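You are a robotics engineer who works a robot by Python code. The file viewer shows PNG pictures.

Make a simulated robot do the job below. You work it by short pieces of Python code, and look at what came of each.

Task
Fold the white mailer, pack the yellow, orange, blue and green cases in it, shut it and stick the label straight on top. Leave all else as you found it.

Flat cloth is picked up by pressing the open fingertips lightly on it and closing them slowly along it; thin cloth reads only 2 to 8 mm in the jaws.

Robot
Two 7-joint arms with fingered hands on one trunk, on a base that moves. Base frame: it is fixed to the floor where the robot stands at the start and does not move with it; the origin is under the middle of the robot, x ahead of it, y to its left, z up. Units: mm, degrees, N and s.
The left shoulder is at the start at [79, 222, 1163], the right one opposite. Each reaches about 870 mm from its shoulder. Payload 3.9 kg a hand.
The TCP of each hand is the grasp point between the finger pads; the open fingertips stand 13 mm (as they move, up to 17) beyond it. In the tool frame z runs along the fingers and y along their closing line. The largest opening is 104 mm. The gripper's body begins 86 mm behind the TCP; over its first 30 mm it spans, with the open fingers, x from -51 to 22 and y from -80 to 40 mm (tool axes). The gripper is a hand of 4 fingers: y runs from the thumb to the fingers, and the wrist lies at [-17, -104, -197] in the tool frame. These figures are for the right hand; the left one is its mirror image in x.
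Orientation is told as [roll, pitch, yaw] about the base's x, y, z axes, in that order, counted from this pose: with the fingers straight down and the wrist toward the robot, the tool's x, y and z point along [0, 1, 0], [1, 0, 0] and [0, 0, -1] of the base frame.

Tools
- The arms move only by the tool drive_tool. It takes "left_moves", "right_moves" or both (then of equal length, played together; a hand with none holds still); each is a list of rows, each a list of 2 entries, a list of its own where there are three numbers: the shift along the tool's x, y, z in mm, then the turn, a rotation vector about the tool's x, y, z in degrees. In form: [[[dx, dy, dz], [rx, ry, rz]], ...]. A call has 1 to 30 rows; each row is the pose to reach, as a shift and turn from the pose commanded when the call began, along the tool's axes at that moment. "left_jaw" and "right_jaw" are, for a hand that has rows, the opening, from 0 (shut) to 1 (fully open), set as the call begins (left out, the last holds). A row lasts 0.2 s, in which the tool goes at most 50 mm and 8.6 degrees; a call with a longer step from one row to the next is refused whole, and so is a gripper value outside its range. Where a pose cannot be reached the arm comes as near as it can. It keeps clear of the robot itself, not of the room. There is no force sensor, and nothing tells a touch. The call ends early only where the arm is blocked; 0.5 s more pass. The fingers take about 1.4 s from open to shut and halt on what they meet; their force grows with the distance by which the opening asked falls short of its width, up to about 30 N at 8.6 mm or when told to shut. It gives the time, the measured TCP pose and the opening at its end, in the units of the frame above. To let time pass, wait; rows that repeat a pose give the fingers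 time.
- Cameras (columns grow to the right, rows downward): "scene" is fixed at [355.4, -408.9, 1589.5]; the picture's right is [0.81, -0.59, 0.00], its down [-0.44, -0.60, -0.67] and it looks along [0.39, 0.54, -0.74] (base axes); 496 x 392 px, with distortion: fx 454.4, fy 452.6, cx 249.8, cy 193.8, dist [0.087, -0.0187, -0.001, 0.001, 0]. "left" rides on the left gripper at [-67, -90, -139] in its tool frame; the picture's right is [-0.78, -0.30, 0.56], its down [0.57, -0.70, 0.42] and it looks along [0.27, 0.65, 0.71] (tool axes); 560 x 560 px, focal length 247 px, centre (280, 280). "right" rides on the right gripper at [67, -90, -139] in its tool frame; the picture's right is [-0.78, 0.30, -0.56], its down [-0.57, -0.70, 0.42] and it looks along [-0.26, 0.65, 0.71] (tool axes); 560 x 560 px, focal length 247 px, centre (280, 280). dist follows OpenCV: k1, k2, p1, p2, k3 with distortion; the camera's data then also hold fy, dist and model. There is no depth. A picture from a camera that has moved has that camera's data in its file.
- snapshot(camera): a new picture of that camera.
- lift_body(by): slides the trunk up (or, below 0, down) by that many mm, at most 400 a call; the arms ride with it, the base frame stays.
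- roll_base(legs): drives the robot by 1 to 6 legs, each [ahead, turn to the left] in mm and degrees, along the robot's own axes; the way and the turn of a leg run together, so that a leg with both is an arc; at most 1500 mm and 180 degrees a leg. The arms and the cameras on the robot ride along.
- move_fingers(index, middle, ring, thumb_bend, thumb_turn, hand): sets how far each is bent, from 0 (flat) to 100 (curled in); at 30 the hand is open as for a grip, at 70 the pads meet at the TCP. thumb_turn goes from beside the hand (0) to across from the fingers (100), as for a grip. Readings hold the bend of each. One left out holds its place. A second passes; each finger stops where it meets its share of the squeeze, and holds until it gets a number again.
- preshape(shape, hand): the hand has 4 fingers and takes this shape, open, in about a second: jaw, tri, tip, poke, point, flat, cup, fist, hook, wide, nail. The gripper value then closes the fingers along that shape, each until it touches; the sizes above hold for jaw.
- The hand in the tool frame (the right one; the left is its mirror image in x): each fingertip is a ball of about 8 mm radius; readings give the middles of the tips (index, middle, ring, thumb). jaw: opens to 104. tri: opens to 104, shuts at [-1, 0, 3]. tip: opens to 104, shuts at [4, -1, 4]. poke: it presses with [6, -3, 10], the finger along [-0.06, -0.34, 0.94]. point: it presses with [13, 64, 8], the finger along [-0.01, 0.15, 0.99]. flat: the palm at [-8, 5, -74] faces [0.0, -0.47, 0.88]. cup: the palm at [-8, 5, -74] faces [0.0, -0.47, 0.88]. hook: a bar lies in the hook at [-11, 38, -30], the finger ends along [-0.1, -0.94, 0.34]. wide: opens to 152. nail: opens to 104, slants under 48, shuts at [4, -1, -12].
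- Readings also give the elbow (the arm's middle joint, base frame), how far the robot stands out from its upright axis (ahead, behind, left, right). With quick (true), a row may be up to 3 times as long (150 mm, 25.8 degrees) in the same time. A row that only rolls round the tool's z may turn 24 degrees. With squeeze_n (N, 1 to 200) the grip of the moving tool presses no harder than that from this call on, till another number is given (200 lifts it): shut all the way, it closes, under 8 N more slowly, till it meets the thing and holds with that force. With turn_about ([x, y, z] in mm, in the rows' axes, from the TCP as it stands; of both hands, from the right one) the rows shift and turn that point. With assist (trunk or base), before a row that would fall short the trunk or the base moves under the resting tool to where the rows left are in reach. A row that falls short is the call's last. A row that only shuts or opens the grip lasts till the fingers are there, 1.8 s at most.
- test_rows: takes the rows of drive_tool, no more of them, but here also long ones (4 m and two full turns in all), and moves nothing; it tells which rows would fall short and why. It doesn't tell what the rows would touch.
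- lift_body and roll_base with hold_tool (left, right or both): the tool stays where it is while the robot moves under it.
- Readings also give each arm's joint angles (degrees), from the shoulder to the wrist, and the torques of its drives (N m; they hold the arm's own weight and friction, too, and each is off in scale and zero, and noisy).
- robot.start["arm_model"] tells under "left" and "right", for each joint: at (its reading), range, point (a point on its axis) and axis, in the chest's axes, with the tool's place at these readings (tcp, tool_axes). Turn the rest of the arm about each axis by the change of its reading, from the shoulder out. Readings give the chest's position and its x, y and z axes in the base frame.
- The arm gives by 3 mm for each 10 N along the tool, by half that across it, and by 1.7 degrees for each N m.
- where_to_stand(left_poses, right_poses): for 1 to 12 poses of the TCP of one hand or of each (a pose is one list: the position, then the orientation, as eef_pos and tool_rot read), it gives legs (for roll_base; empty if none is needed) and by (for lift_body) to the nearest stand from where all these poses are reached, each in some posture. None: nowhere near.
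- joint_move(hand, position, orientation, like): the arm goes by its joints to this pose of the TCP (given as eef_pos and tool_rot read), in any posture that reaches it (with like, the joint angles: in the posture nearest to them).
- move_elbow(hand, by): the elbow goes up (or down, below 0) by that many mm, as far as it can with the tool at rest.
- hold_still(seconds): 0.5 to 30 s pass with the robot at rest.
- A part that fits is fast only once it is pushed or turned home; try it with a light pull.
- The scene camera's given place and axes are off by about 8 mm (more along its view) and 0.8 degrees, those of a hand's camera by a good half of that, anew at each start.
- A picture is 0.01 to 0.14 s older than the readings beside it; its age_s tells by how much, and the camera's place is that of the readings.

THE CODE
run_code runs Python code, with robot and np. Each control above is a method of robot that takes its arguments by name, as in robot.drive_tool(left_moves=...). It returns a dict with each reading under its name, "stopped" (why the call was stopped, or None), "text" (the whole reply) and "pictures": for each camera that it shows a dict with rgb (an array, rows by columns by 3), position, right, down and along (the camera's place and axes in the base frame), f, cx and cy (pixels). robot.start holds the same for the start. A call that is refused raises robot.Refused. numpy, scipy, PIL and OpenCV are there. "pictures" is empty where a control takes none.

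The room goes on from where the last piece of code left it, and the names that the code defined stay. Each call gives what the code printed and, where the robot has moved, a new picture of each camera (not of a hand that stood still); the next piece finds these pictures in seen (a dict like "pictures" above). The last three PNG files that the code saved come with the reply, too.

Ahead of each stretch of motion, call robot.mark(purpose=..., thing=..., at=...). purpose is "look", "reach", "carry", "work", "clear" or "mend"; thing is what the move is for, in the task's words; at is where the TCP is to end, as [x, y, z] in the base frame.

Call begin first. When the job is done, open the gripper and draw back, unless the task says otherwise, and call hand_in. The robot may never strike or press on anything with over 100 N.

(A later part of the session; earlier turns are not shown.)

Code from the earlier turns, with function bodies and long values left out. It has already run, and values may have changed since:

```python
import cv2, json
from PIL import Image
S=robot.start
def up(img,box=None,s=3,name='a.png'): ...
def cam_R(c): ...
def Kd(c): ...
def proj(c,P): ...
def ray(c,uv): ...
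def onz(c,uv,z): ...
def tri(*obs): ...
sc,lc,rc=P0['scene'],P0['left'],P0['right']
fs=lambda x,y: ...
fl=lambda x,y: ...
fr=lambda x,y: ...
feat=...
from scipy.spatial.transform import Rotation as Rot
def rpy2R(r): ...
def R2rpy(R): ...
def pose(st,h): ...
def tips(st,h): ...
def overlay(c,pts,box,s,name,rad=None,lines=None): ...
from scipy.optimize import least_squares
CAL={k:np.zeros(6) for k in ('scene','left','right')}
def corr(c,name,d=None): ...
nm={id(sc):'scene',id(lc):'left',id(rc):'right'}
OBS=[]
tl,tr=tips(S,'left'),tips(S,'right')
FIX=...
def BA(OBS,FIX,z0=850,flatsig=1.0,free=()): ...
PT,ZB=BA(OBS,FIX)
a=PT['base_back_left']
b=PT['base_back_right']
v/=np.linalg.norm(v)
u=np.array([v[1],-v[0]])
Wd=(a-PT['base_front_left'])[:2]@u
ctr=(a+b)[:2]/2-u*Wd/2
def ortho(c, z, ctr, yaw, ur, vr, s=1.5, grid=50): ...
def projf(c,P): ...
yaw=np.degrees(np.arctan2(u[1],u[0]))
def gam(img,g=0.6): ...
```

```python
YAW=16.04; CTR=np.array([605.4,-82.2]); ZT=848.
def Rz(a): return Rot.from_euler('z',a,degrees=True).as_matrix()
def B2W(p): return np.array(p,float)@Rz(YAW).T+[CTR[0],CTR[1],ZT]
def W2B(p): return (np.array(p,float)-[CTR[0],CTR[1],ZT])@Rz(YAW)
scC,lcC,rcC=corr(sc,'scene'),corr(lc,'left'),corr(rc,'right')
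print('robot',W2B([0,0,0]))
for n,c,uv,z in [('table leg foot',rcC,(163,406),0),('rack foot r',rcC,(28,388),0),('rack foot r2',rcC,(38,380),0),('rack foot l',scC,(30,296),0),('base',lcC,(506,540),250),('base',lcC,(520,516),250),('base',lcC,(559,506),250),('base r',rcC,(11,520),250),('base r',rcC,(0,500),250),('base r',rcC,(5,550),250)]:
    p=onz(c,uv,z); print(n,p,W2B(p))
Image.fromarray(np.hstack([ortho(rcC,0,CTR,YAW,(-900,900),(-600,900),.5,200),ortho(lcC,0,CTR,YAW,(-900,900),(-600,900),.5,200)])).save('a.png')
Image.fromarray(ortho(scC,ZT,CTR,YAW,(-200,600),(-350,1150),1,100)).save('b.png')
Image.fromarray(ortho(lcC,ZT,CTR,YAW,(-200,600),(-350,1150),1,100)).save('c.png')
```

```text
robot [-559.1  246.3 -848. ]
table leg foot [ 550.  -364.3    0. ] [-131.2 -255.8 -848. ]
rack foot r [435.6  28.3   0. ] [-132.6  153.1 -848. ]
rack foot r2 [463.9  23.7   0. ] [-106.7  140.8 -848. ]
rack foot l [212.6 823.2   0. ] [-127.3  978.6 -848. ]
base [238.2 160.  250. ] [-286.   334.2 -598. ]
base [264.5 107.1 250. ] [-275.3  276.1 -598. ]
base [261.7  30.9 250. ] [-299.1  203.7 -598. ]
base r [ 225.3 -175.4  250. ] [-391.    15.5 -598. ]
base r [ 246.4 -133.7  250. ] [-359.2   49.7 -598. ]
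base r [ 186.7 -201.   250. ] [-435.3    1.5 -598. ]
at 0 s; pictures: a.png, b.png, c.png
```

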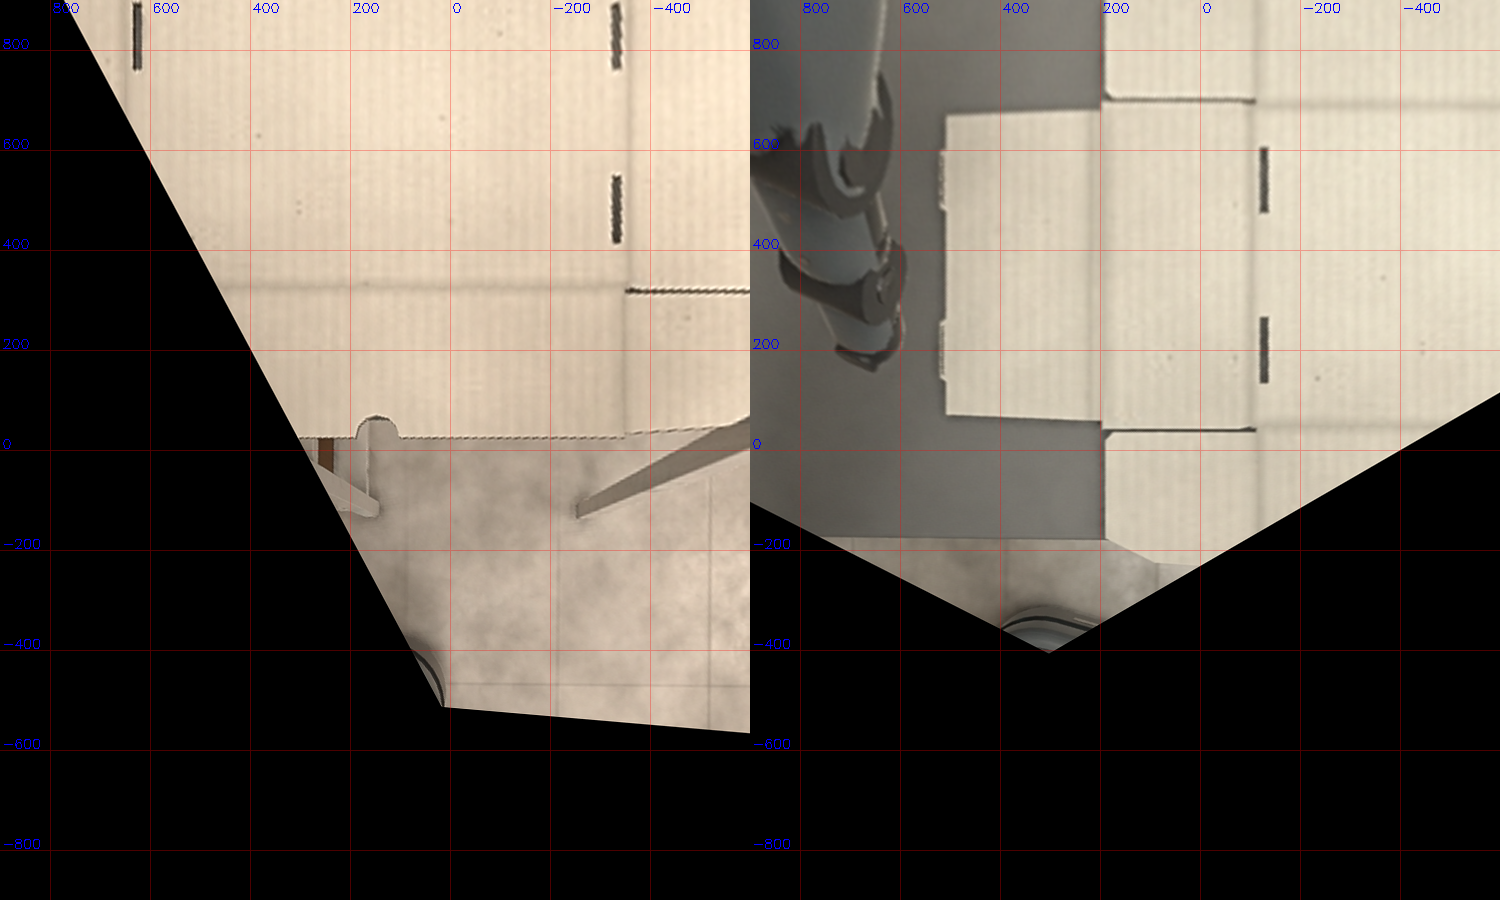

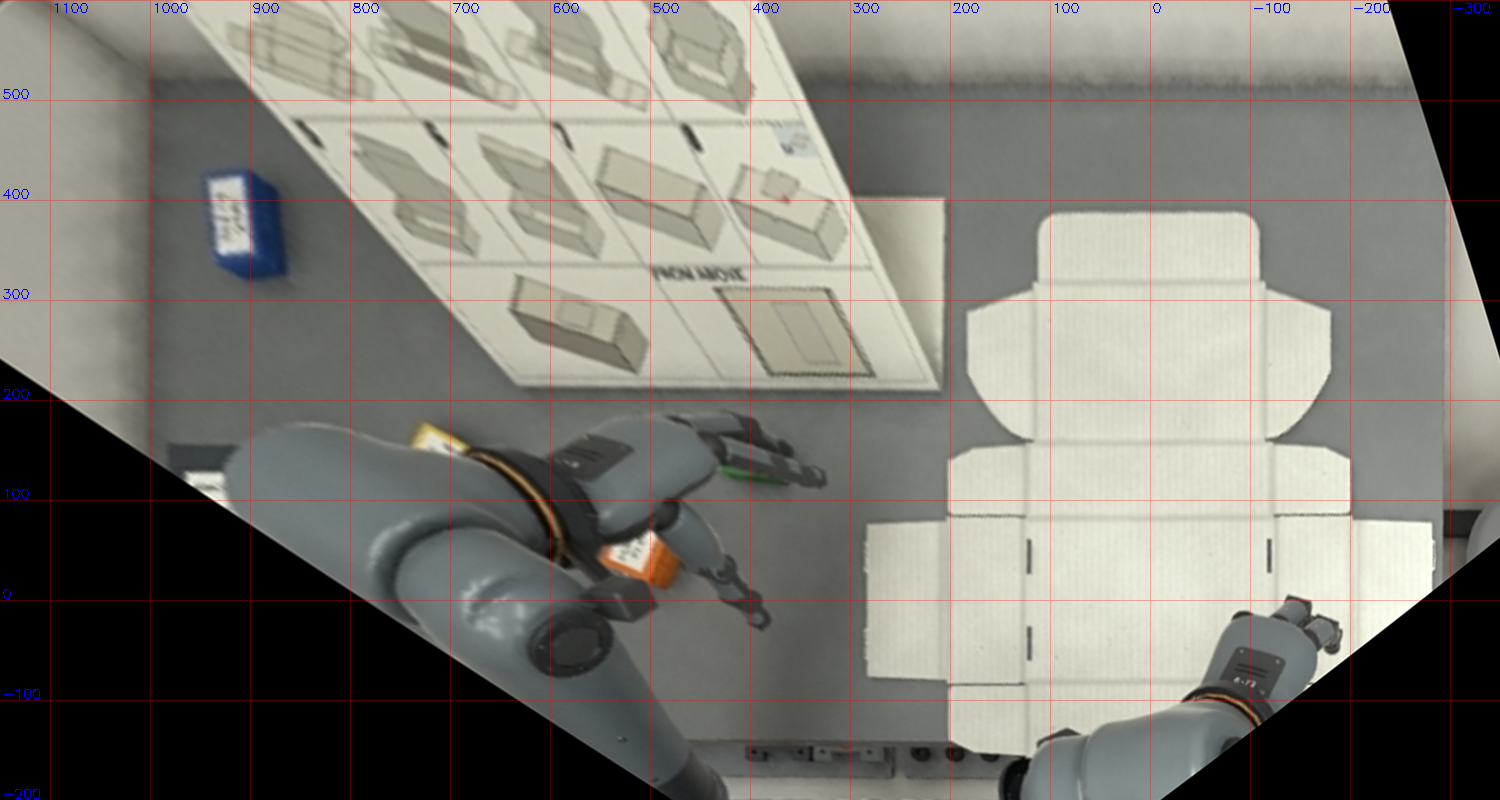

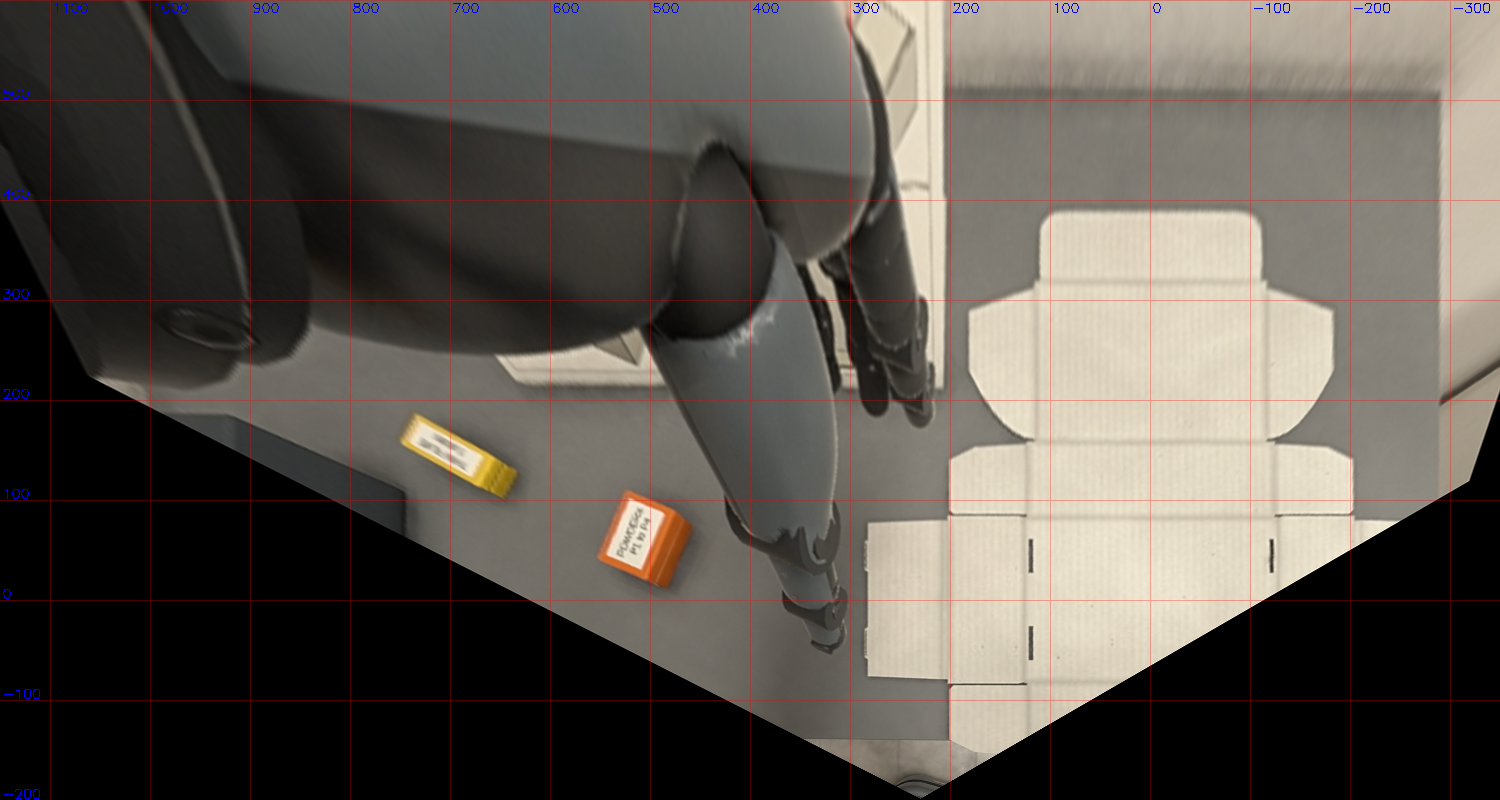

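```python
AM=S['arm_model']
def rotm(a,t):
    a=a/np.linalg.norm(a); K=np.array([[0,-a[2],a[1]],[a[2],0,-a[0]],[-a[1],a[0],0]]); return np.eye(3)+np.sin(t)*K+(1-np.cos(t))*K@K
AMn={h:{k:np.array(AM[h][k],float) for k in ('at','range','point','axis','tcp','tool_axes')} for h in AM}
def fk(h,q):
    m=AMn[h]; R=np.eye(3); t=np.zeros(3); pts=[];axs=[]
    for i in range(7):
        p=R@m['point'][i]+t; a=R@m['axis'][i]; pts.append(p);axs.append(a)
        Ri=rotm(a,np.radians(q[i]-m['at'][i])); R=Ri@R; t=Ri@(t-p)+p
    return R@m['tcp']+t, R@m['tool_axes'].T, np.array(pts),np.array(axs)
def ik(h,p,R,q0,iters=60,marg=3):
    m=AMn[h]; q=np.array(q0,float); lo,hi=m['range'][:,0]+marg,m['range'][:,1]-marg
    q=np.clip(q,lo,hi); mid=(lo+hi)/2; half=(hi-lo)/2
    for it in range(iters):
        pp,RR,pts,axs=fk(h,q)
        e=np.r_[p-pp,200*Rot.from_matrix(R@RR.T).as_rotvec()]
        J=np.vstack([np.cross(axs,pp-pts).T,200*axs.T])
        n=np.linalg.norm(e); e2=e*min(1,60/max(n,1e-9))
        free=np.ones(7)
        for _ in range(3):
            Jf=J*free; Ji=Jf.T@np.linalg.inv(Jf@Jf.T+25*np.eye(6))
            g=-0.15*((q-mid)/half)**7*free*(it<iters-10)
            dq=Ji@e2+(np.eye(7)-Ji@Jf)@g
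            qn=q+np.degrees(dq); bad=((qn<lo)|(qn>hi))&(free>0)
            if not bad.any(): break
            free[bad]=0; q=np.where(bad,np.clip(qn,lo,hi),q)
        q=np.clip(q+np.degrees(dq)*free,lo,hi)
        if n<0.3 and it>12: break
    pp,RR,pts,axs=fk(h,q)
    return q,np.linalg.norm(p-pp),np.degrees(Rot.from_matrix(R@RR.T).magnitude()),pts
def RB(rpy): return rpy2R(rpy)   # orientation in box axes
def chk(h,pb,rpy,stand,q0=None):
    su,sv,hd,zc=stand
    p=Rz(-hd)@(np.array(pb,float)-[su,sv,zc-ZT]); R=Rz(-hd)@RB(rpy)
    q0=[20,25,0,100,0,-70,0] if q0 is None else q0
    q,e,a,pts=ik(h,p,R,q0)
    return q,e,a,(Rz(hd)@pts[3]+[su,sv,zc-ZT])
tests=[('left',(10,40,12),(0,0,-90)),('left',(0,30,12),(0,0,-45)),('right',(-120,-70,40),(0,-45,0)),('right',(0,-70,80),(0,-20,0)),('right',(380,-60,15),(0,0,0)),('right',(330,-100,15),(0,0,90)),('right',(300,-130,15),(0,0,45)),
('right',(0,-120,40),(0,0,90)),('right',(0,-230,20),(0,-30,90)),('left',(0,120,40),(0,0,-90)),('left',(0,230,20),(0,-30,-90)),('right',(0,-120,40),(0,0,-90)),('left',(0,-120,40),(0,0,-90)),('right',(60,-100,250),(0,-40,0)),('left',(0,0,30),(0,0,0)),('right',(-80,0,60),(0,0,0))]
for stand in [(-559,246,-16,1300),(-470,0,0,1300),(-470,0,0,1400),(-480,80,-10,1330)]:
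    print(stand)
    for h,pb,r in tests:
        q,e,a,el=chk(h,pb,r,stand); print('  ',h,pb,r,np.round(q),round(e,1),round(a,1),el)
```

```text
(-559, 246, -16, 1300)
   left (10, 40, 12) (0, 0, -90) [ 38.   6. -32.  66.  49. -65. -42.] 0.0 0.0 [-236.4  375.8  238. ]
   left (0, 30, 12) (0, 0, -45) [ 25.  -2. -34.  75.   4. -59.  14.] 0.0 0.0 [-304.3  365.4  198.4]
   right (-120, -70, 40) (0, -45, 0) [-24.  16. -19. 109.  12.  -0.  -5.] 0.0 0.0 [-666.   -21.4  185.1]
   right (0, -70, 80) (0, -20, 0) [  6.   9. -15. 101.   7. -47.   4.] 0.0 0.0 [-505.1  -38.4  169.7]
   right (380, -60, 15) (0, 0, 0) [  84.   19. -144.   34.   34.   -4.  100.] 205.0 26.3 [-260.4  -76.5  417.1]
   right (330, -100, 15) (0, 0, 90) [ 49.  26. -42.   5.  96. -91. -60.] 580.9 76.6 [-337.1 -127.   299.6]
   right (300, -130, 15) (0, 0, 45) [ 27. -20.  37. 128.  12. -99. -39.] 488.7 50.0 [-393.2   64.   211.8]
   right (0, -120, 40) (0, 0, 90) [  58.   22.  -27.   30.   79.  -89. -101.] 0.0 0.0 [-299.9 -107.2  338.8]
   right (0, -230, 20) (0, -30, 90) [  33.   27.   -7.   23.  102. -112.  -83.] 268.8 46.6 [-399.4 -144.   254.5]
   left (0, 120, 40) (0, 0, -90) [ 27.  15. -27.  86.  50. -74. -41.] 0.0 0.0 [-258.5  442.1  213.6]
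   left (0, 230, 20) (0, -30, -90) [ 11.  26.  -9.  86.  91. -68. -76.] 0.0 0.0 [-311.6  531.2  201.5]
   right (0, -120, 40) (0, 0, -90) [ 35.  -8.  -5.  57. -38. -91.  92.] 0.0 0.0 [-359.2   21.3  229.8]
   left (0, -120, 40) (0, 0, -90) [ 73. -10. -70.  22.  91. -43. -37.] 24.4 3.2 [-223.4  238.6  359.2]
   right (60, -100, 250) (0, -40, 0) [ 16.  10.  -9. 107.  12. -43.   3.] 0.0 0.0 [-457.   -59.1  185.8]
   left (0, 0, 30) (0, 0, 0) [ 33. -13. -38.  58. -23. -74.  70.] 0.1 0.0 [-302.9  299.8  227.3]
   right (-80, 0, 60) (0, 0, 0) [  3.   7. -24. 110.   0. -73.  11.] 0.0 0.0 [-519.8  -18.5  164.9]
(-470, 0, 0, 1300)
   left (10, 40, 12) (0, 0, -90) [ 17.  21. -32.  99.  56. -78. -52.] 0.0 0.0 [-284.9  307.7  197.3]
   left (0, 30, 12) (0, 0, -45) [ -0.  11. -33. 110.  15. -67. -10.] 0.0 0.0 [-376.7  260.1  164.7]
   right (-120, -70, 40) (0, -45, 0) [-61.  -7. -40. 120.  21.  16. -48.] 0.0 0.0 [-629.8 -130.4  284.2]
   right (0, -70, 80) (0, -20, 0) [-20.   2. -38. 116. -42. -51.  39.] 0.0 0.0 [-481.  -211.7  172.4]
   right (380, -60, 15) (0, 0, 0) [ 63.  13. -78.   5.  43. -41.  56.] 307.2 31.7 [-123.7 -208.1  329.9]
   right (330, -100, 15) (0, 0, 90) [ 48.  58. -60.  91.  92. -51. -43.] 227.7 17.6 [-199.6 -426.4  369.4]
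   right (300, -130, 15) (0, 0, 45) [ 64.  17. -50.  15.  84. -42. -41.] 89.6 10.6 [-112.9 -229.1  353.1]
   right (0, -120, 40) (0, 0, 90) [ 12.  30. -23. 108.  64. -83. -55.] 0.0 0.0 [-309.6 -354.   207.9]
   right (0, -230, 20) (0, -30, 90) [  9.  35.  -4.  82. 102. -89. -90.] 0.0 0.0 [-324.3 -383.4  221.2]
   left (0, 120, 40) (0, 0, -90) [ 12.  30. -23. 108.  64. -83. -55.] 0.0 0.0 [-309.6  354.1  207.8]
   left (0, 230, 20) (0, -30, -90) [  9.  35.  -4.  82. 102. -89. -90.] 0.0 0.0 [-324.3  383.5  221.1]
   right (0, -120, 40) (0, 0, -90) [   8.  -18.  -22.   84.  -49. -111.  106.] 0.0 0.0 [-339.6 -122.3  185.8]
   left (0, -120, 40) (0, 0, -90) [ 27.   5. -43.  90.  45. -74. -37.] 0.0 0.0 [-244.3  217.4  203.2]
   right (60, -100, 250) (0, -40, 0) [-10.   2. -34. 128. -41. -50.  33.] 0.0 0.0 [-427.7 -217.6  162.8]
   left (0, 0, 30) (0, 0, 0) [ -3.  -2. -42. 102. -28. -73.  42.] 0.0 0.0 [-394.5  192.9  163.1]
   right (-80, 0, 60) (0, 0, 0) [-16.   0. -51. 116. -36. -77.  41.] 0.0 0.0 [-463.  -199.5  168.8]
(-470, 0, 0, 1400)
   left (10, 40, 12) (0, 0, -90) [ 18.  18. -36.  82.  57. -66. -62.] 0.0 0.0 [-282.7  289.6  292.9]
   left (0, 30, 12) (0, 0, -45) [ -0.   9. -35.  93.  16. -51. -14.] 0.0 0.0 [-377.8  253.7  263.9]
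   right (-120, -70, 40) (0, -45, 0) [-50. -15. -28.  93.  -1.  30. -24.] 0.1 0.0 [-581.5 -111.6  346.7]
   right (0, -70, 80) (0, -20, 0) [-23.  -3. -31.  98. -53. -32.  49.] 0.0 0.0 [-490.5 -186.2  277.3]
   right (380, -60, 15) (0, 0, 0) [  65.    2. -144.    5.   37.  -23.   93.] 177.8 43.5 [-144.  -172.8  402.5]
   right (330, -100, 15) (0, 0, 90) [ 61.   6. -54.   7. 102. -66. -90.] 215.3 10.8 [-129.9 -181.6  423.2]
   right (300, -130, 15) (0, 0, 45) [ 55.  15. -67.  25. 104. -37. -45.] 117.4 8.2 [-140.4 -229.9  401.2]
   right (0, -120, 40) (0, 0, 90) [ 12.  27. -29.  92.  62. -72. -66.] 0.0 0.0 [-311.4 -336.5  298.7]
   right (0, -230, 20) (0, -30, 90) [  18.   29.  -10.   55.  100.  -87. -108.] 0.0 0.0 [-278.  -352.9  320.4]
   left (0, 120, 40) (0, 0, -90) [ 12.  27. -29.  92.  62. -72. -66.] 0.0 0.0 [-311.4  336.6  298.6]
   left (0, 230, 20) (0, -30, -90) [  18.   29.  -10.   55.  100.  -87. -108.] 0.0 0.0 [-278.   353.   320.4]
   right (0, -120, 40) (0, 0, -90) [  8. -16. -22.  68. -44. -99. 118.] 0.0 0.0 [-336.8 -133.2  282.6]
   left (0, -120, 40) (0, 0, -90) [ 26.   3. -46.  73.  47. -61. -47.] 0.0 0.0 [-250.4  203.7  300.4]
   right (60, -100, 250) (0, -40, 0) [-21.  -4. -29. 115. -53. -28.  42.] 0.0 0.0 [-477.4 -185.9  273.7]
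   left (0, 0, 30) (0, 0, 0) [ -5.  -3. -40.  86. -32. -57.  48.] 0.0 0.0 [-402.1  186.9  263.7]
   right (-80, 0, 60) (0, 0, 0) [-20.  -0. -46. 101. -39. -60.  47.] 0.0 0.0 [-477.9 -196.2  272.6]
(-480, 80, -10, 1330)
   left (10, 40, 12) (0, 0, -90) [ 14.  19. -31.  96.  50. -71. -47.] 0.0 0.0 [-261.5  345.6  218.6]
   left (0, 30, 12) (0, 0, -45) [ -2.   8. -33. 103.   6. -61.  -1.] 0.0 0.0 [-353.   306.3  192.7]
   right (-120, -70, 40) (0, -45, 0) [-51.  -9. -28. 107. -24.  18.   1.] 0.0 0.0 [-628.3  -34.8  276.4]
   right (0, -70, 80) (0, -20, 0) [-16.   2. -33. 111. -27. -43.  25.] 0.0 0.0 [-505.8 -134.6  197. ]
   right (380, -60, 15) (0, 0, 0) [  74.    3. -144.    6.   69.  -21.   61.] 240.7 39.9 [-165.6 -142.2  375.5]
   right (330, -100, 15) (0, 0, 90) [ 58.  29. -62.  32.  95. -63. -63.] 294.7 37.0 [-197.8 -269.5  366.2]
   right (300, -130, 15) (0, 0, 45) [ 59. -16. -38.   6.  71. -47. -47.] 336.8 19.2 [-200.2  -54.1  346.3]
   right (0, -120, 40) (0, 0, 90) [ 23.  28. -28.  91.  70. -83. -68.] 0.0 0.0 [-329.6 -288.4  252.5]
   right (0, -230, 20) (0, -30, 90) [  34.   29.  -13.   43.   99.  -98. -108.] 0.0 0.0 [-276.5 -298.6  293.2]
   left (0, 120, 40) (0, 0, -90) [  7.  27. -23. 108.  56. -77. -50.] 0.0 0.0 [-290.2  396.3  224.9]
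   left (0, 230, 20) (0, -30, -90) [ -1.  33.  -1.  88. 100. -80. -89.] 0.0 0.0 [-320.9  437.5  238.5]
   right (0, -120, 40) (0, 0, -90) [  12.  -15.  -22.   76.  -45. -102.  103.] 0.0 0.0 [-354.8  -76.   217.2]
   left (0, -120, 40) (0, 0, -90) [ 28.   3. -41.  82.  41. -67. -34.] 0.0 0.0 [-219.3  244.3  235.1]
   right (60, -100, 250) (0, -40, 0) [ -7.   2. -28. 123. -25. -41.  22.] 0.0 0.0 [-459.9 -147.3  191.7]
   left (0, 0, 30) (0, 0, 0) [ -1.  -4. -41.  93. -33. -72.  53.] 0.0 0.0 [-362.1  243.7  194.9]
   right (-80, 0, 60) (0, 0, 0) [-15.   2. -46. 114. -27. -69.  30.] 0.0 0.0 [-504.5 -131.8  197. ]
at 0 s; pictures: none, as the robot has not moved
```

```python
up(gam(rc['rgb'],.8),(260,100,560,560),3,'a.png')
for uv in [(310,418),(400,430),(500,445),(520,447)]:
    print(uv,W2B(onz(rcC,uv,0)))
for uv in [(420,205),(462,180),(545,272),(559,120)]:
    print(uv,[W2B(onz(rcC,uv,z)) for z in (850,950,1050)])
print(rcC['position'],W2B(rcC['position']))
for uv in [(420,205),(462,180),(559,120),(330,400),(500,405)]: print(uv,ray(rcC,uv)@Rz(YAW))
```

```text
(310, 418) [ -94.7 -981.8 -848. ]
(400, 430) [  -83.3 -1735.6  -848. ]
(500, 445) [  -74.6 -3196.6  -848. ]
(520, 447) [  -63.2 -3647.6  -848. ]
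(420, 205) [array([ 662.6, -869.5,    2. ]), array([ 351.5, -579.9,  102. ]), array([  40.4, -290.4,  202. ])]
(462, 180) [array([ 1762.8, -1923.8,     2. ]), array([ 1063.5, -1262.2,   102. ]), array([ 364.2, -600.7,  202. ])]
(545, 272) [array([ 1522.1, -3493.8,     2. ]), array([  907.8, -2278.4,   102. ]), array([  293.4, -1062.9,   202. ])]
(559, 120) [array([-2010.6,  1675.6,     2. ]), array([-1378.6,  1067.2,   102. ]), array([-746.5,  458.8,  202. ])]
[ 408.2 -189.6 1133.4] [-219.2  -48.8  285.4]
(420, 205) [ 0.7 -0.7 -0.2]
(462, 180) [ 0.7 -0.7 -0.1]
(559, 120) [ 0.7 -0.7  0.1]
(330, 400) [ 0.1 -0.7 -0.7]
(500, 405) [ 0.1 -0.9 -0.3]
at 0 s; pictures: a.png
```

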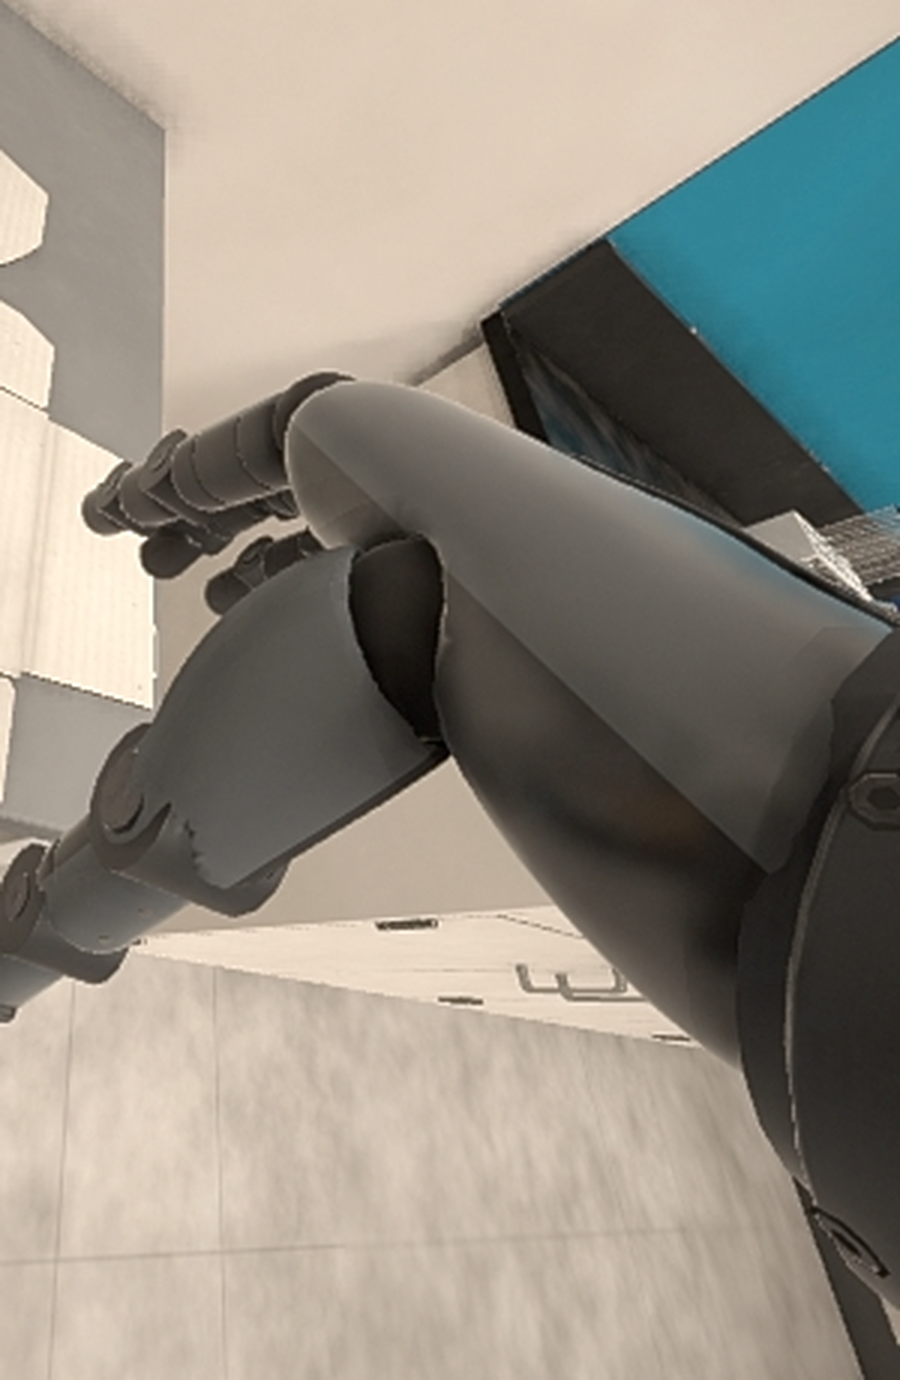

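```python
robot.mark(purpose='reach',thing='white mailer',at=B2W([20,150,300]).tolist())
r=robot.lift_body(by=150)
r=robot.roll_base(legs=[[0,-55],[250,0],[0,71]])
print(r['text'])
st=r
x,y,hd=st['robot x, y, heading']; print(W2B([x,y,0]),hd-YAW)
```

```text
time: 9.9
left_eef_pos: [592.6, 88.8, 1150.8]
left_tool_rot: [-0.1, 0.0, 17.1]
left_gripper_width: 103.5
left_shape: jaw
left_bend: [30.0, 30.0, 30.0, 30.0, 98.0]
left_fingertips: [[-11.8, 58.9, 2.8], [10.9, 59.4, 3.1], [35.0, 59.8, 0.1], [0.4, -59.8, 1.1]]
left_joint angles: [25.5, 6.5, -16.0, 128.0, -0.3, -115.2, 23.7]
left_joint torques: [14.94, -0.41, 1.1, 4.48, -0.9, 0.84, 0.07]
left_elbow: [288.1, 88.8, 1061.2]
right_eef_pos: [698.0, -307.3, 1143.7]
right_tool_rot: [-0.1, 0.0, 17.1]
right_gripper_width: 103.6
right_shape: jaw
right_bend: [30.0, 30.0, 30.0, 30.0, 98.0]
right_fingertips: [[12.5, 58.6, 2.6], [-11.6, 59.6, 4.2], [-35.2, 59.9, 0.3], [-0.1, -60.6, 0.8]]
right_joint angles: [16.5, 24.0, -0.8, 134.6, 21.0, -110.5, 21.7]
right_joint torques: [9.44, 4.59, 3.5, 5.28, -0.99, 1.03, 0.1]
right_elbow: [419.0, -466.7, 1064.4]
trunk travel left (down, up): [-763.0, 177.0]
robot x, y, heading: [142.1, -205.0, 17.1]
stands out: [592.0, 242.0, 302.0, 402.0]
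chest position: [142.0, -202.0, 1309.3]
chest axes: [[0.956, 0.2935, -0.0001], [-0.2935, 0.956, 0.0006], [0.0003, -0.0005, 1.0]]
[-479.2   10.  -848. ] 1.0600000000000023
at 10 s; pictures: scene, right, left
```

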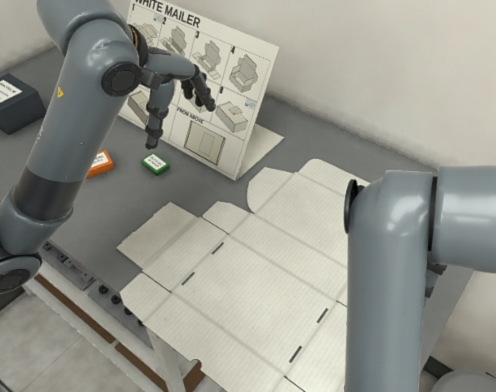

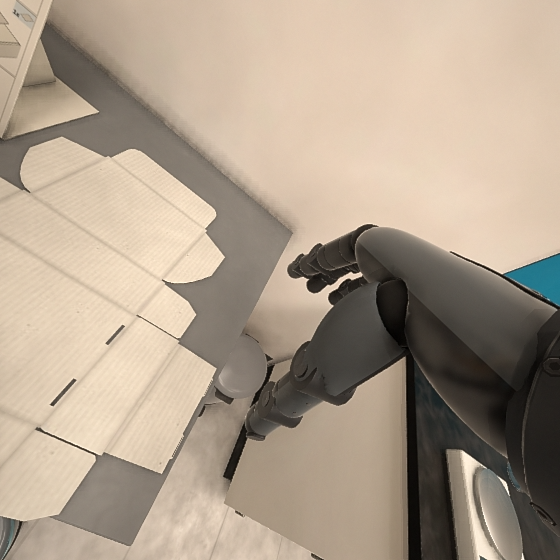

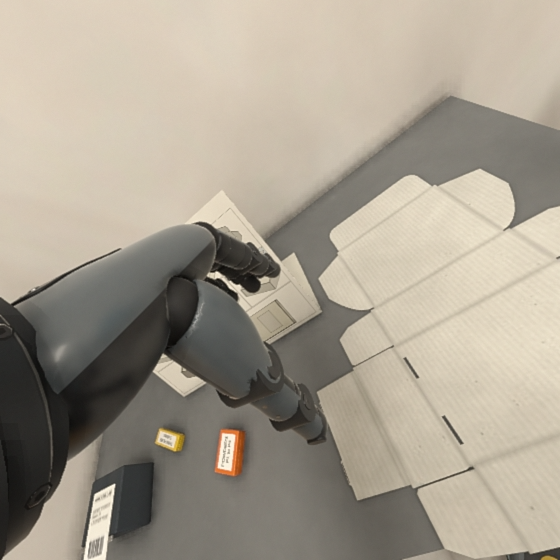

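```python
P1=dict(seen); st1=st
def patch(c,p,half,s=2.):
    g=np.arange(-half,half+1e-6,1/s); X,Y=np.meshgrid(g,g)
    P=np.stack([p[0]+X,p[1]+Y,np.full(X.shape,p[2])],-1).reshape(-1,3)
    uv=projf(c,P).reshape(X.shape+(2,)).astype(np.float32)
    H,W=c['rgb'].shape[:2]
    if uv.min()<1 or uv[...,0].max()>W-2 or uv[...,1].max()>H-2: return None
    return cv2.remap(cv2.cvtColor(c['rgb'],cv2.COLOR_RGB2GRAY).astype(np.float32),uv[...,0],uv[...,1],cv2.INTER_CUBIC)
def match(cref,cnew,p,half=14,srch=8,s=2.):
    a=patch(cref,p,half,s); b=patch(cnew,p,half+srch,s)
    if a is None or b is None: return None
    a=cv2.GaussianBlur(a,(0,0),1.5);b=cv2.GaussianBlur(b,(0,0),1.5)
    m=cv2.matchTemplate(b,a,cv2.TM_CCOEFF_NORMED); j,i=np.unravel_index(m.argmax(),m.shape)
    if min(i,j)==0 or max(i,j)==m.shape[0]-1: return None
    dx=(m[j,i-1]-m[j,i+1])/(2*(m[j,i-1]-2*m[j,i]+m[j,i+1])); dy=(m[j-1,i]-m[j+1,i])/(2*(m[j-1,i]-2*m[j,i]+m[j+1,i]))
    d=np.array([i+dx,j+dy])/s-srch
    return d,m.max()
fb=[]
for sg in (1,-1):
    for uu,vv in [(60,120),(27,120),(-27,120),(-60,120),(84,126),(-84,126),(158,120),(139,200),(84,201),(-84,201),(76,282),(-76,282),(288,181),(228,181),(314,113),(380,105),(-139,200)]:
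        fb.append((uu,sg*vv))
views=[('right',rc),('left',lc),('scene',sc),('right',P1['right']),('left',P1['left']),('scene',P1['scene'])]
def collect(views,fb,zb):
    O=[]
    VC=[corr(c,n) for n,c in views]
    for f in fb:
        p=B2W([f[0],f[1],0]); p[2]=zb
        best=[]
        for i,cr in enumerate(VC):
            if patch(cr,p,14) is None: continue
            o=[(i,proj(cr,p)[0])]
            for j,cn in enumerate(VC):
                if j==i: continue
                m=match(cr,cn,p)
                if m is not None and m[1]>0.93: o.append((j,proj(cn,p+[m[0][0],m[0][1],0])[0]))
            if len(o)>len(best): best=o
        if len(best)>=3:
            for j,uv in best: O.append((views[j][0],views[j][1],str(f),uv,0.4))
    return O
O=collect(views,fb,ZB); print(len(O))
PT2,ZB=BA(O,FIX,ZB,0.5)
for k,p in PT2.items(): print(k,W2B(p))
```

```text
131
cost 38.04376887533366 327 z 853.985956892778 +- 0.892988567675104
scene [-0.18, -0.47, -0.65, -1.37, 7.58, -5.8]
left [-0.26, -0.14, 0.25, -0.24, -0.52, -1.68]
right [-0.45, 0.18, 0.06, -6.06, 0.25, -3.56]
(-27, -120) [ -29.1 -119.2    6. ]
(-27, 120) [-30. 119.   6.]
(-60, -120) [ -61.9 -119.2    6. ]
(-60, 120) [-62.8 118.9   6.1]
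(-76, 282) [-78.8 279.8   6. ]
(-84, -126) [ -86.1 -125.3    5.8]
(-84, 126) [-86.6 124.9   6.1]
(-84, 201) [-86.7 199.4   6.1]
(139, -200) [ 136.1 -198.5    6.1]
(139, 200) [135.1 198.7   5.9]
(158, -120) [ 155.1 -119.4    5.9]
(158, 120) [158.5 118.9   5.7]
(228, -181) [ 224.2 -179.9    6.2]
(228, 181) [223.4 179.5   5.9]
(27, -120) [  24.3 -119.1    6. ]
(27, 120) [ 23.5 119.2   6. ]
(288, -181) [ 284.5 -179.8    6.1]
(288, 181) [283.1 179.7   6. ]
(314, -113) [ 310.6 -112.2    5.9]
(314, 113) [309.3 112.4   6. ]
(380, -105) [ 375.8 -104.3    6.1]
(380, 105) [375.2 104.3   6.1]
(60, -120) [  57.5 -119.3    6.1]
(60, 120) [ 57.2 118.7   5.8]
(76, 282) [ 72.1 280.2   6. ]
(84, -126) [  81.5 -125.5    5.9]
(84, -201) [  80.7 -199.8    6.2]
(84, 126) [ 80.8 124.7   5.7]
(84, 201) [ 80.4 199.6   5.9]
at 10 s; pictures: none, as the robot has not moved
```

```python
from scipy.spatial.transform import Slerp
from scipy.interpolate import PchipInterpolator
CTR=B2W([-2.8,-0.2,0])[:2]; ZT=852.
HANDS=('left','right')
def toB(p,R): return W2B(p),Rz(-YAW)@R
def toW(p,R): return B2W(p),Rz(YAW)@R
CMD={h:pose(st,h) for h in HANDS}     # world
def sync(hs=HANDS):
    for h in hs: CMD[h]=pose(st,h)
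def cur(h): return toB(*CMD[h])
def P(pb,rpy,tip=(0,0,0)):
    R=RB(rpy) if np.ndim(rpy)==1 else np.array(rpy)
    return np.array(pb,float)-R@np.array(tip,float),R
def dense(way,smooth=True,n=24):
    ps=np.array([w[0] for w in way]); Rs=Rot.from_matrix(np.array([w[1] for w in way]))
    d=[max(np.linalg.norm(ps[i+1]-ps[i]),3*np.degrees((Rs[i].inv()*Rs[i+1]).magnitude()),1e-3) for i in range(len(way)-1)]
    s=np.r_[0,np.cumsum(d)]; t=np.unique(np.concatenate([np.linspace(s[i],s[i+1],n) for i in range(len(d))]))
    p=PchipInterpolator(s,ps)(t) if smooth and len(way)>2 else np.stack([np.interp(t,s,ps[:,k]) for k in range(3)],1)
    return p,Slerp(s,Rs)(t)
def plan(h,way,step=35,ang=7,smooth=True,n=None,start=None):
    p,Rs=dense([start or cur(h)]+list(way),smooth)
    c=np.maximum(np.linalg.norm(np.diff(p,axis=0),axis=1)/step,np.degrees((Rs[:-1].inv()*Rs[1:]).magnitude())/ang)+1e-9
    s=np.r_[0,np.cumsum(c)]
    N=n or max(1,int(np.ceil(s[-1]))+(1 if s[-1]>3 else 0))
    w=np.ones(N)
    if N>3: w[0]=w[-1]=.5
    t=np.minimum(np.cumsum(w)/w.sum()*s[-1],s[-1])
    pp=np.stack([np.interp(t,s,p[:,k]) for k in range(3)],1); RR=Slerp(s,Rs)(t).as_matrix()
    return list(zip(pp,RR))
def both(L,Rr,**k):
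    n=max(len(plan('left',L,**k)),len(plan('right',Rr,**k)))
    return dict(left=plan('left',L,n=n,**k),right=plan('right',Rr,n=n,**k))
def rows(h,tr):
    p0,R0_=cur(h)
    return [[(R0_.T@(p-p0)).tolist(),Rot.from_matrix(R0_.T@R).as_rotvec(degrees=True).tolist()] for p,R in tr]
def pad(T):
    n=max(len(t) for t in T.values()); return {h:list(t)+[t[-1]]*(n-len(t)) for h,t in T.items()},n
def test(**T):
    T,n=pad(T); k=int(np.ceil(n/30)); 
    idx=list(range(n-1,-1,-k))[::-1]
    r=robot.test_rows(**{h+'_moves':rows(h,[t[i] for i in idx]) for h,t in T.items()}); print(r['text'])
def report(hs=HANDS):
    for h in hs:
        p,R=toB(*pose(st,h)); pc,Rc=cur(h)
        print(h,'tcp',p,'rpy',R2rpy(R),'err',p-pc,Rot.from_matrix(R@Rc.T).as_rotvec(degrees=True),'w',st[h+'_gripper_width'],'q',np.round(st[h+'_joint angles']),'elb',np.round(W2B(st[h+'_elbow'])))
        print('    tips',W2B(tips(st,h)).round(1).tolist(),'bend',st[h+'_bend'])
def run(left=None,right=None,quiet=False,**kw):
    global st
    T={h:t for h,t in (('left',left),('right',right)) if t}
    T,n=pad(T)
    for i in range(0,n,30):
        a={h+'_moves':rows(h,t[i:i+30]) for h,t in T.items()}
        st=robot.drive_tool(**a,**kw)
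        kw={k:v for k,v in kw.items() if not k.endswith('_jaw')}
        if st['stopped']:
            print('STOPPED',st['stopped']); sync(T.keys()); report(); raise RuntimeError('stopped')
        for h,t in T.items(): CMD[h]=toW(*t[min(i+29,n-1)])
    if not quiet: report(T.keys())
    return st
# hand model (right hand; mirrored for left)
def chain(pts,rads,n=4):
    o=[]
    for i in range(len(pts)-1):
        for t in np.linspace(0,1,n,endpoint=False): o.append(np.r_[np.array(pts[i])*(1-t)+np.array(pts[i+1])*t,rads[i]*(1-t)+rads[i+1]*t])
    o.append(np.r_[pts[-1],rads[-1]]); return o
JAWT=np.array([[12,59,3],[-11,60,4],[-35,60,0],[0,-60,1.]])
SHUT=np.array([[7,8,4],[-11,8,4],[-30,8,0],[0,-9,3.]])
def handS(h,tp=None):
    tp=JAWT if tp is None else np.array(tp,float)
    o=[];lab=[]
    for i,x in enumerate((11,-12,-35)):
        k=np.array([x,24,-84.]); t=tp[i]; d=t-k; L=np.linalg.norm(d); nrm=np.array([0,d[2],-d[1]])/L
        b=np.sqrt(max(97**2-L*L,0))*.42
        c=chain([k,k+d*.42+nrm*b,k+d*.76+nrm*b*.7,t],[12,10.5,9,8]); o+=c; lab+=[('idx','mid','ring')[i]]*len(c)
    k=np.array([0,-44,-104.]); t=tp[3]; d=t-k; L=np.linalg.norm(d); nrm=-np.array([0,d[2],-d[1]])/L; b=np.sqrt(max(108**2-L*L,0))*.42
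    c=chain([k,k+d*.48+nrm*b,k+d*.78+nrm*b*.7,t],[18,12,9.5,8]); o+=c; lab+=['thumb']*len(c)
    for x in (5,-14,-33):
        c=chain([[x,20,-92],[x,-25,-117],[x*.8-3,-62,-143]],[16,19,24]); o+=c; lab+=['palm']*len(c)
    c=chain([[-17,-70,-152],[-17,-104,-197]],[44,55]); o+=c; lab+=['wrist']*len(c)
    o.append(np.array([70,-97,-147,24.])); lab.append('cam')
    o=np.array(o)
    if h=='left': o[:,0]*=-1
    return o,lab
def handW(h,ps,tp=None):
    o,lab=handS(h,tp); return o[:,:3]@ps[1].T+ps[0],o[:,3],lab
def hh(pl,pr,tl=None,tr=None):
    a,ra,la=handW('left',pl,tl);b,rb,lb=handW('right',pr,tr)
    D=np.linalg.norm(a[:,None]-b[None],axis=2)-ra[:,None]-rb[None]; i,j=np.unravel_index(D.argmin(),D.shape); return round(D.min(),1),la[i],lb[j]
def drawhand(c,h,ps,name,box=None,s=3,tp=None):
    a,r,l=handW(h,ps,tp); box=box or (0,0,c['rgb'].shape[1],c['rgb'].shape[0])
    im=Image.fromarray(c['rgb']).crop(box); im=np.array(im.resize((int(im.width*s),int(im.height*s)),Image.LANCZOS))
    for p,rr in zip(B2W(a),r):
        dd=(p-c['position'])@c['along']
        if dd<40: continue
        uv=proj(c,p)[0]; cv2.circle(im,(int((uv[0]+.5-box[0])*s),int((uv[1]+.5-box[1])*s)),int(rr*c['f']/dd*s),(255,0,0),1,cv2.LINE_AA)
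    Image.fromarray(im).save(name)
drawhand(corr(sc,'scene'),'left',toB(*pose(S,'left')),'a.png',(0,60,190,230),6)
drawhand(corr(rc,'right'),'right',toB(*pose(S,'right')),'b.png',(220,160,560,500),3)
Image.fromarray(ortho(corr(P1['right'],'right'),ZT+1,CTR,YAW,(-200,420),(-330,330),2)).save('c.png')
report()
```

```text
left tcp [ 37.7 168.1 298.8] rpy [-0.1  0.   1.1] err [0. 0. 0.] [0. 0. 0.] w 103.5 q [  26.    6.  -16.  128.   -0. -115.   24.] elb [-255.  252.  209.]
    tips [[96.9, 157.4, 296.0], [96.9, 180.1, 295.7], [96.9, 204.2, 298.6], [-22.1, 167.4, 297.7]] bend [30.0, 30.0, 30.0, 30.0, 98.0]
right tcp [  29.6 -241.7  291.7] rpy [-0.1  0.   1.1] err [0. 0. 0.] [0. 0. 0.] w 103.6 q [  16.   24.   -1.  135.   21. -110.   22.] elb [-283. -318.  212.]
    tips [[88.0, -228.1, 289.1], [89.4, -252.2, 287.5], [90.1, -275.8, 291.5], [-31.0, -242.9, 290.9]] bend [30.0, 30.0, 30.0, 30.0, 98.0]
at 10 s; pictures: a.png, b.png, c.png
```

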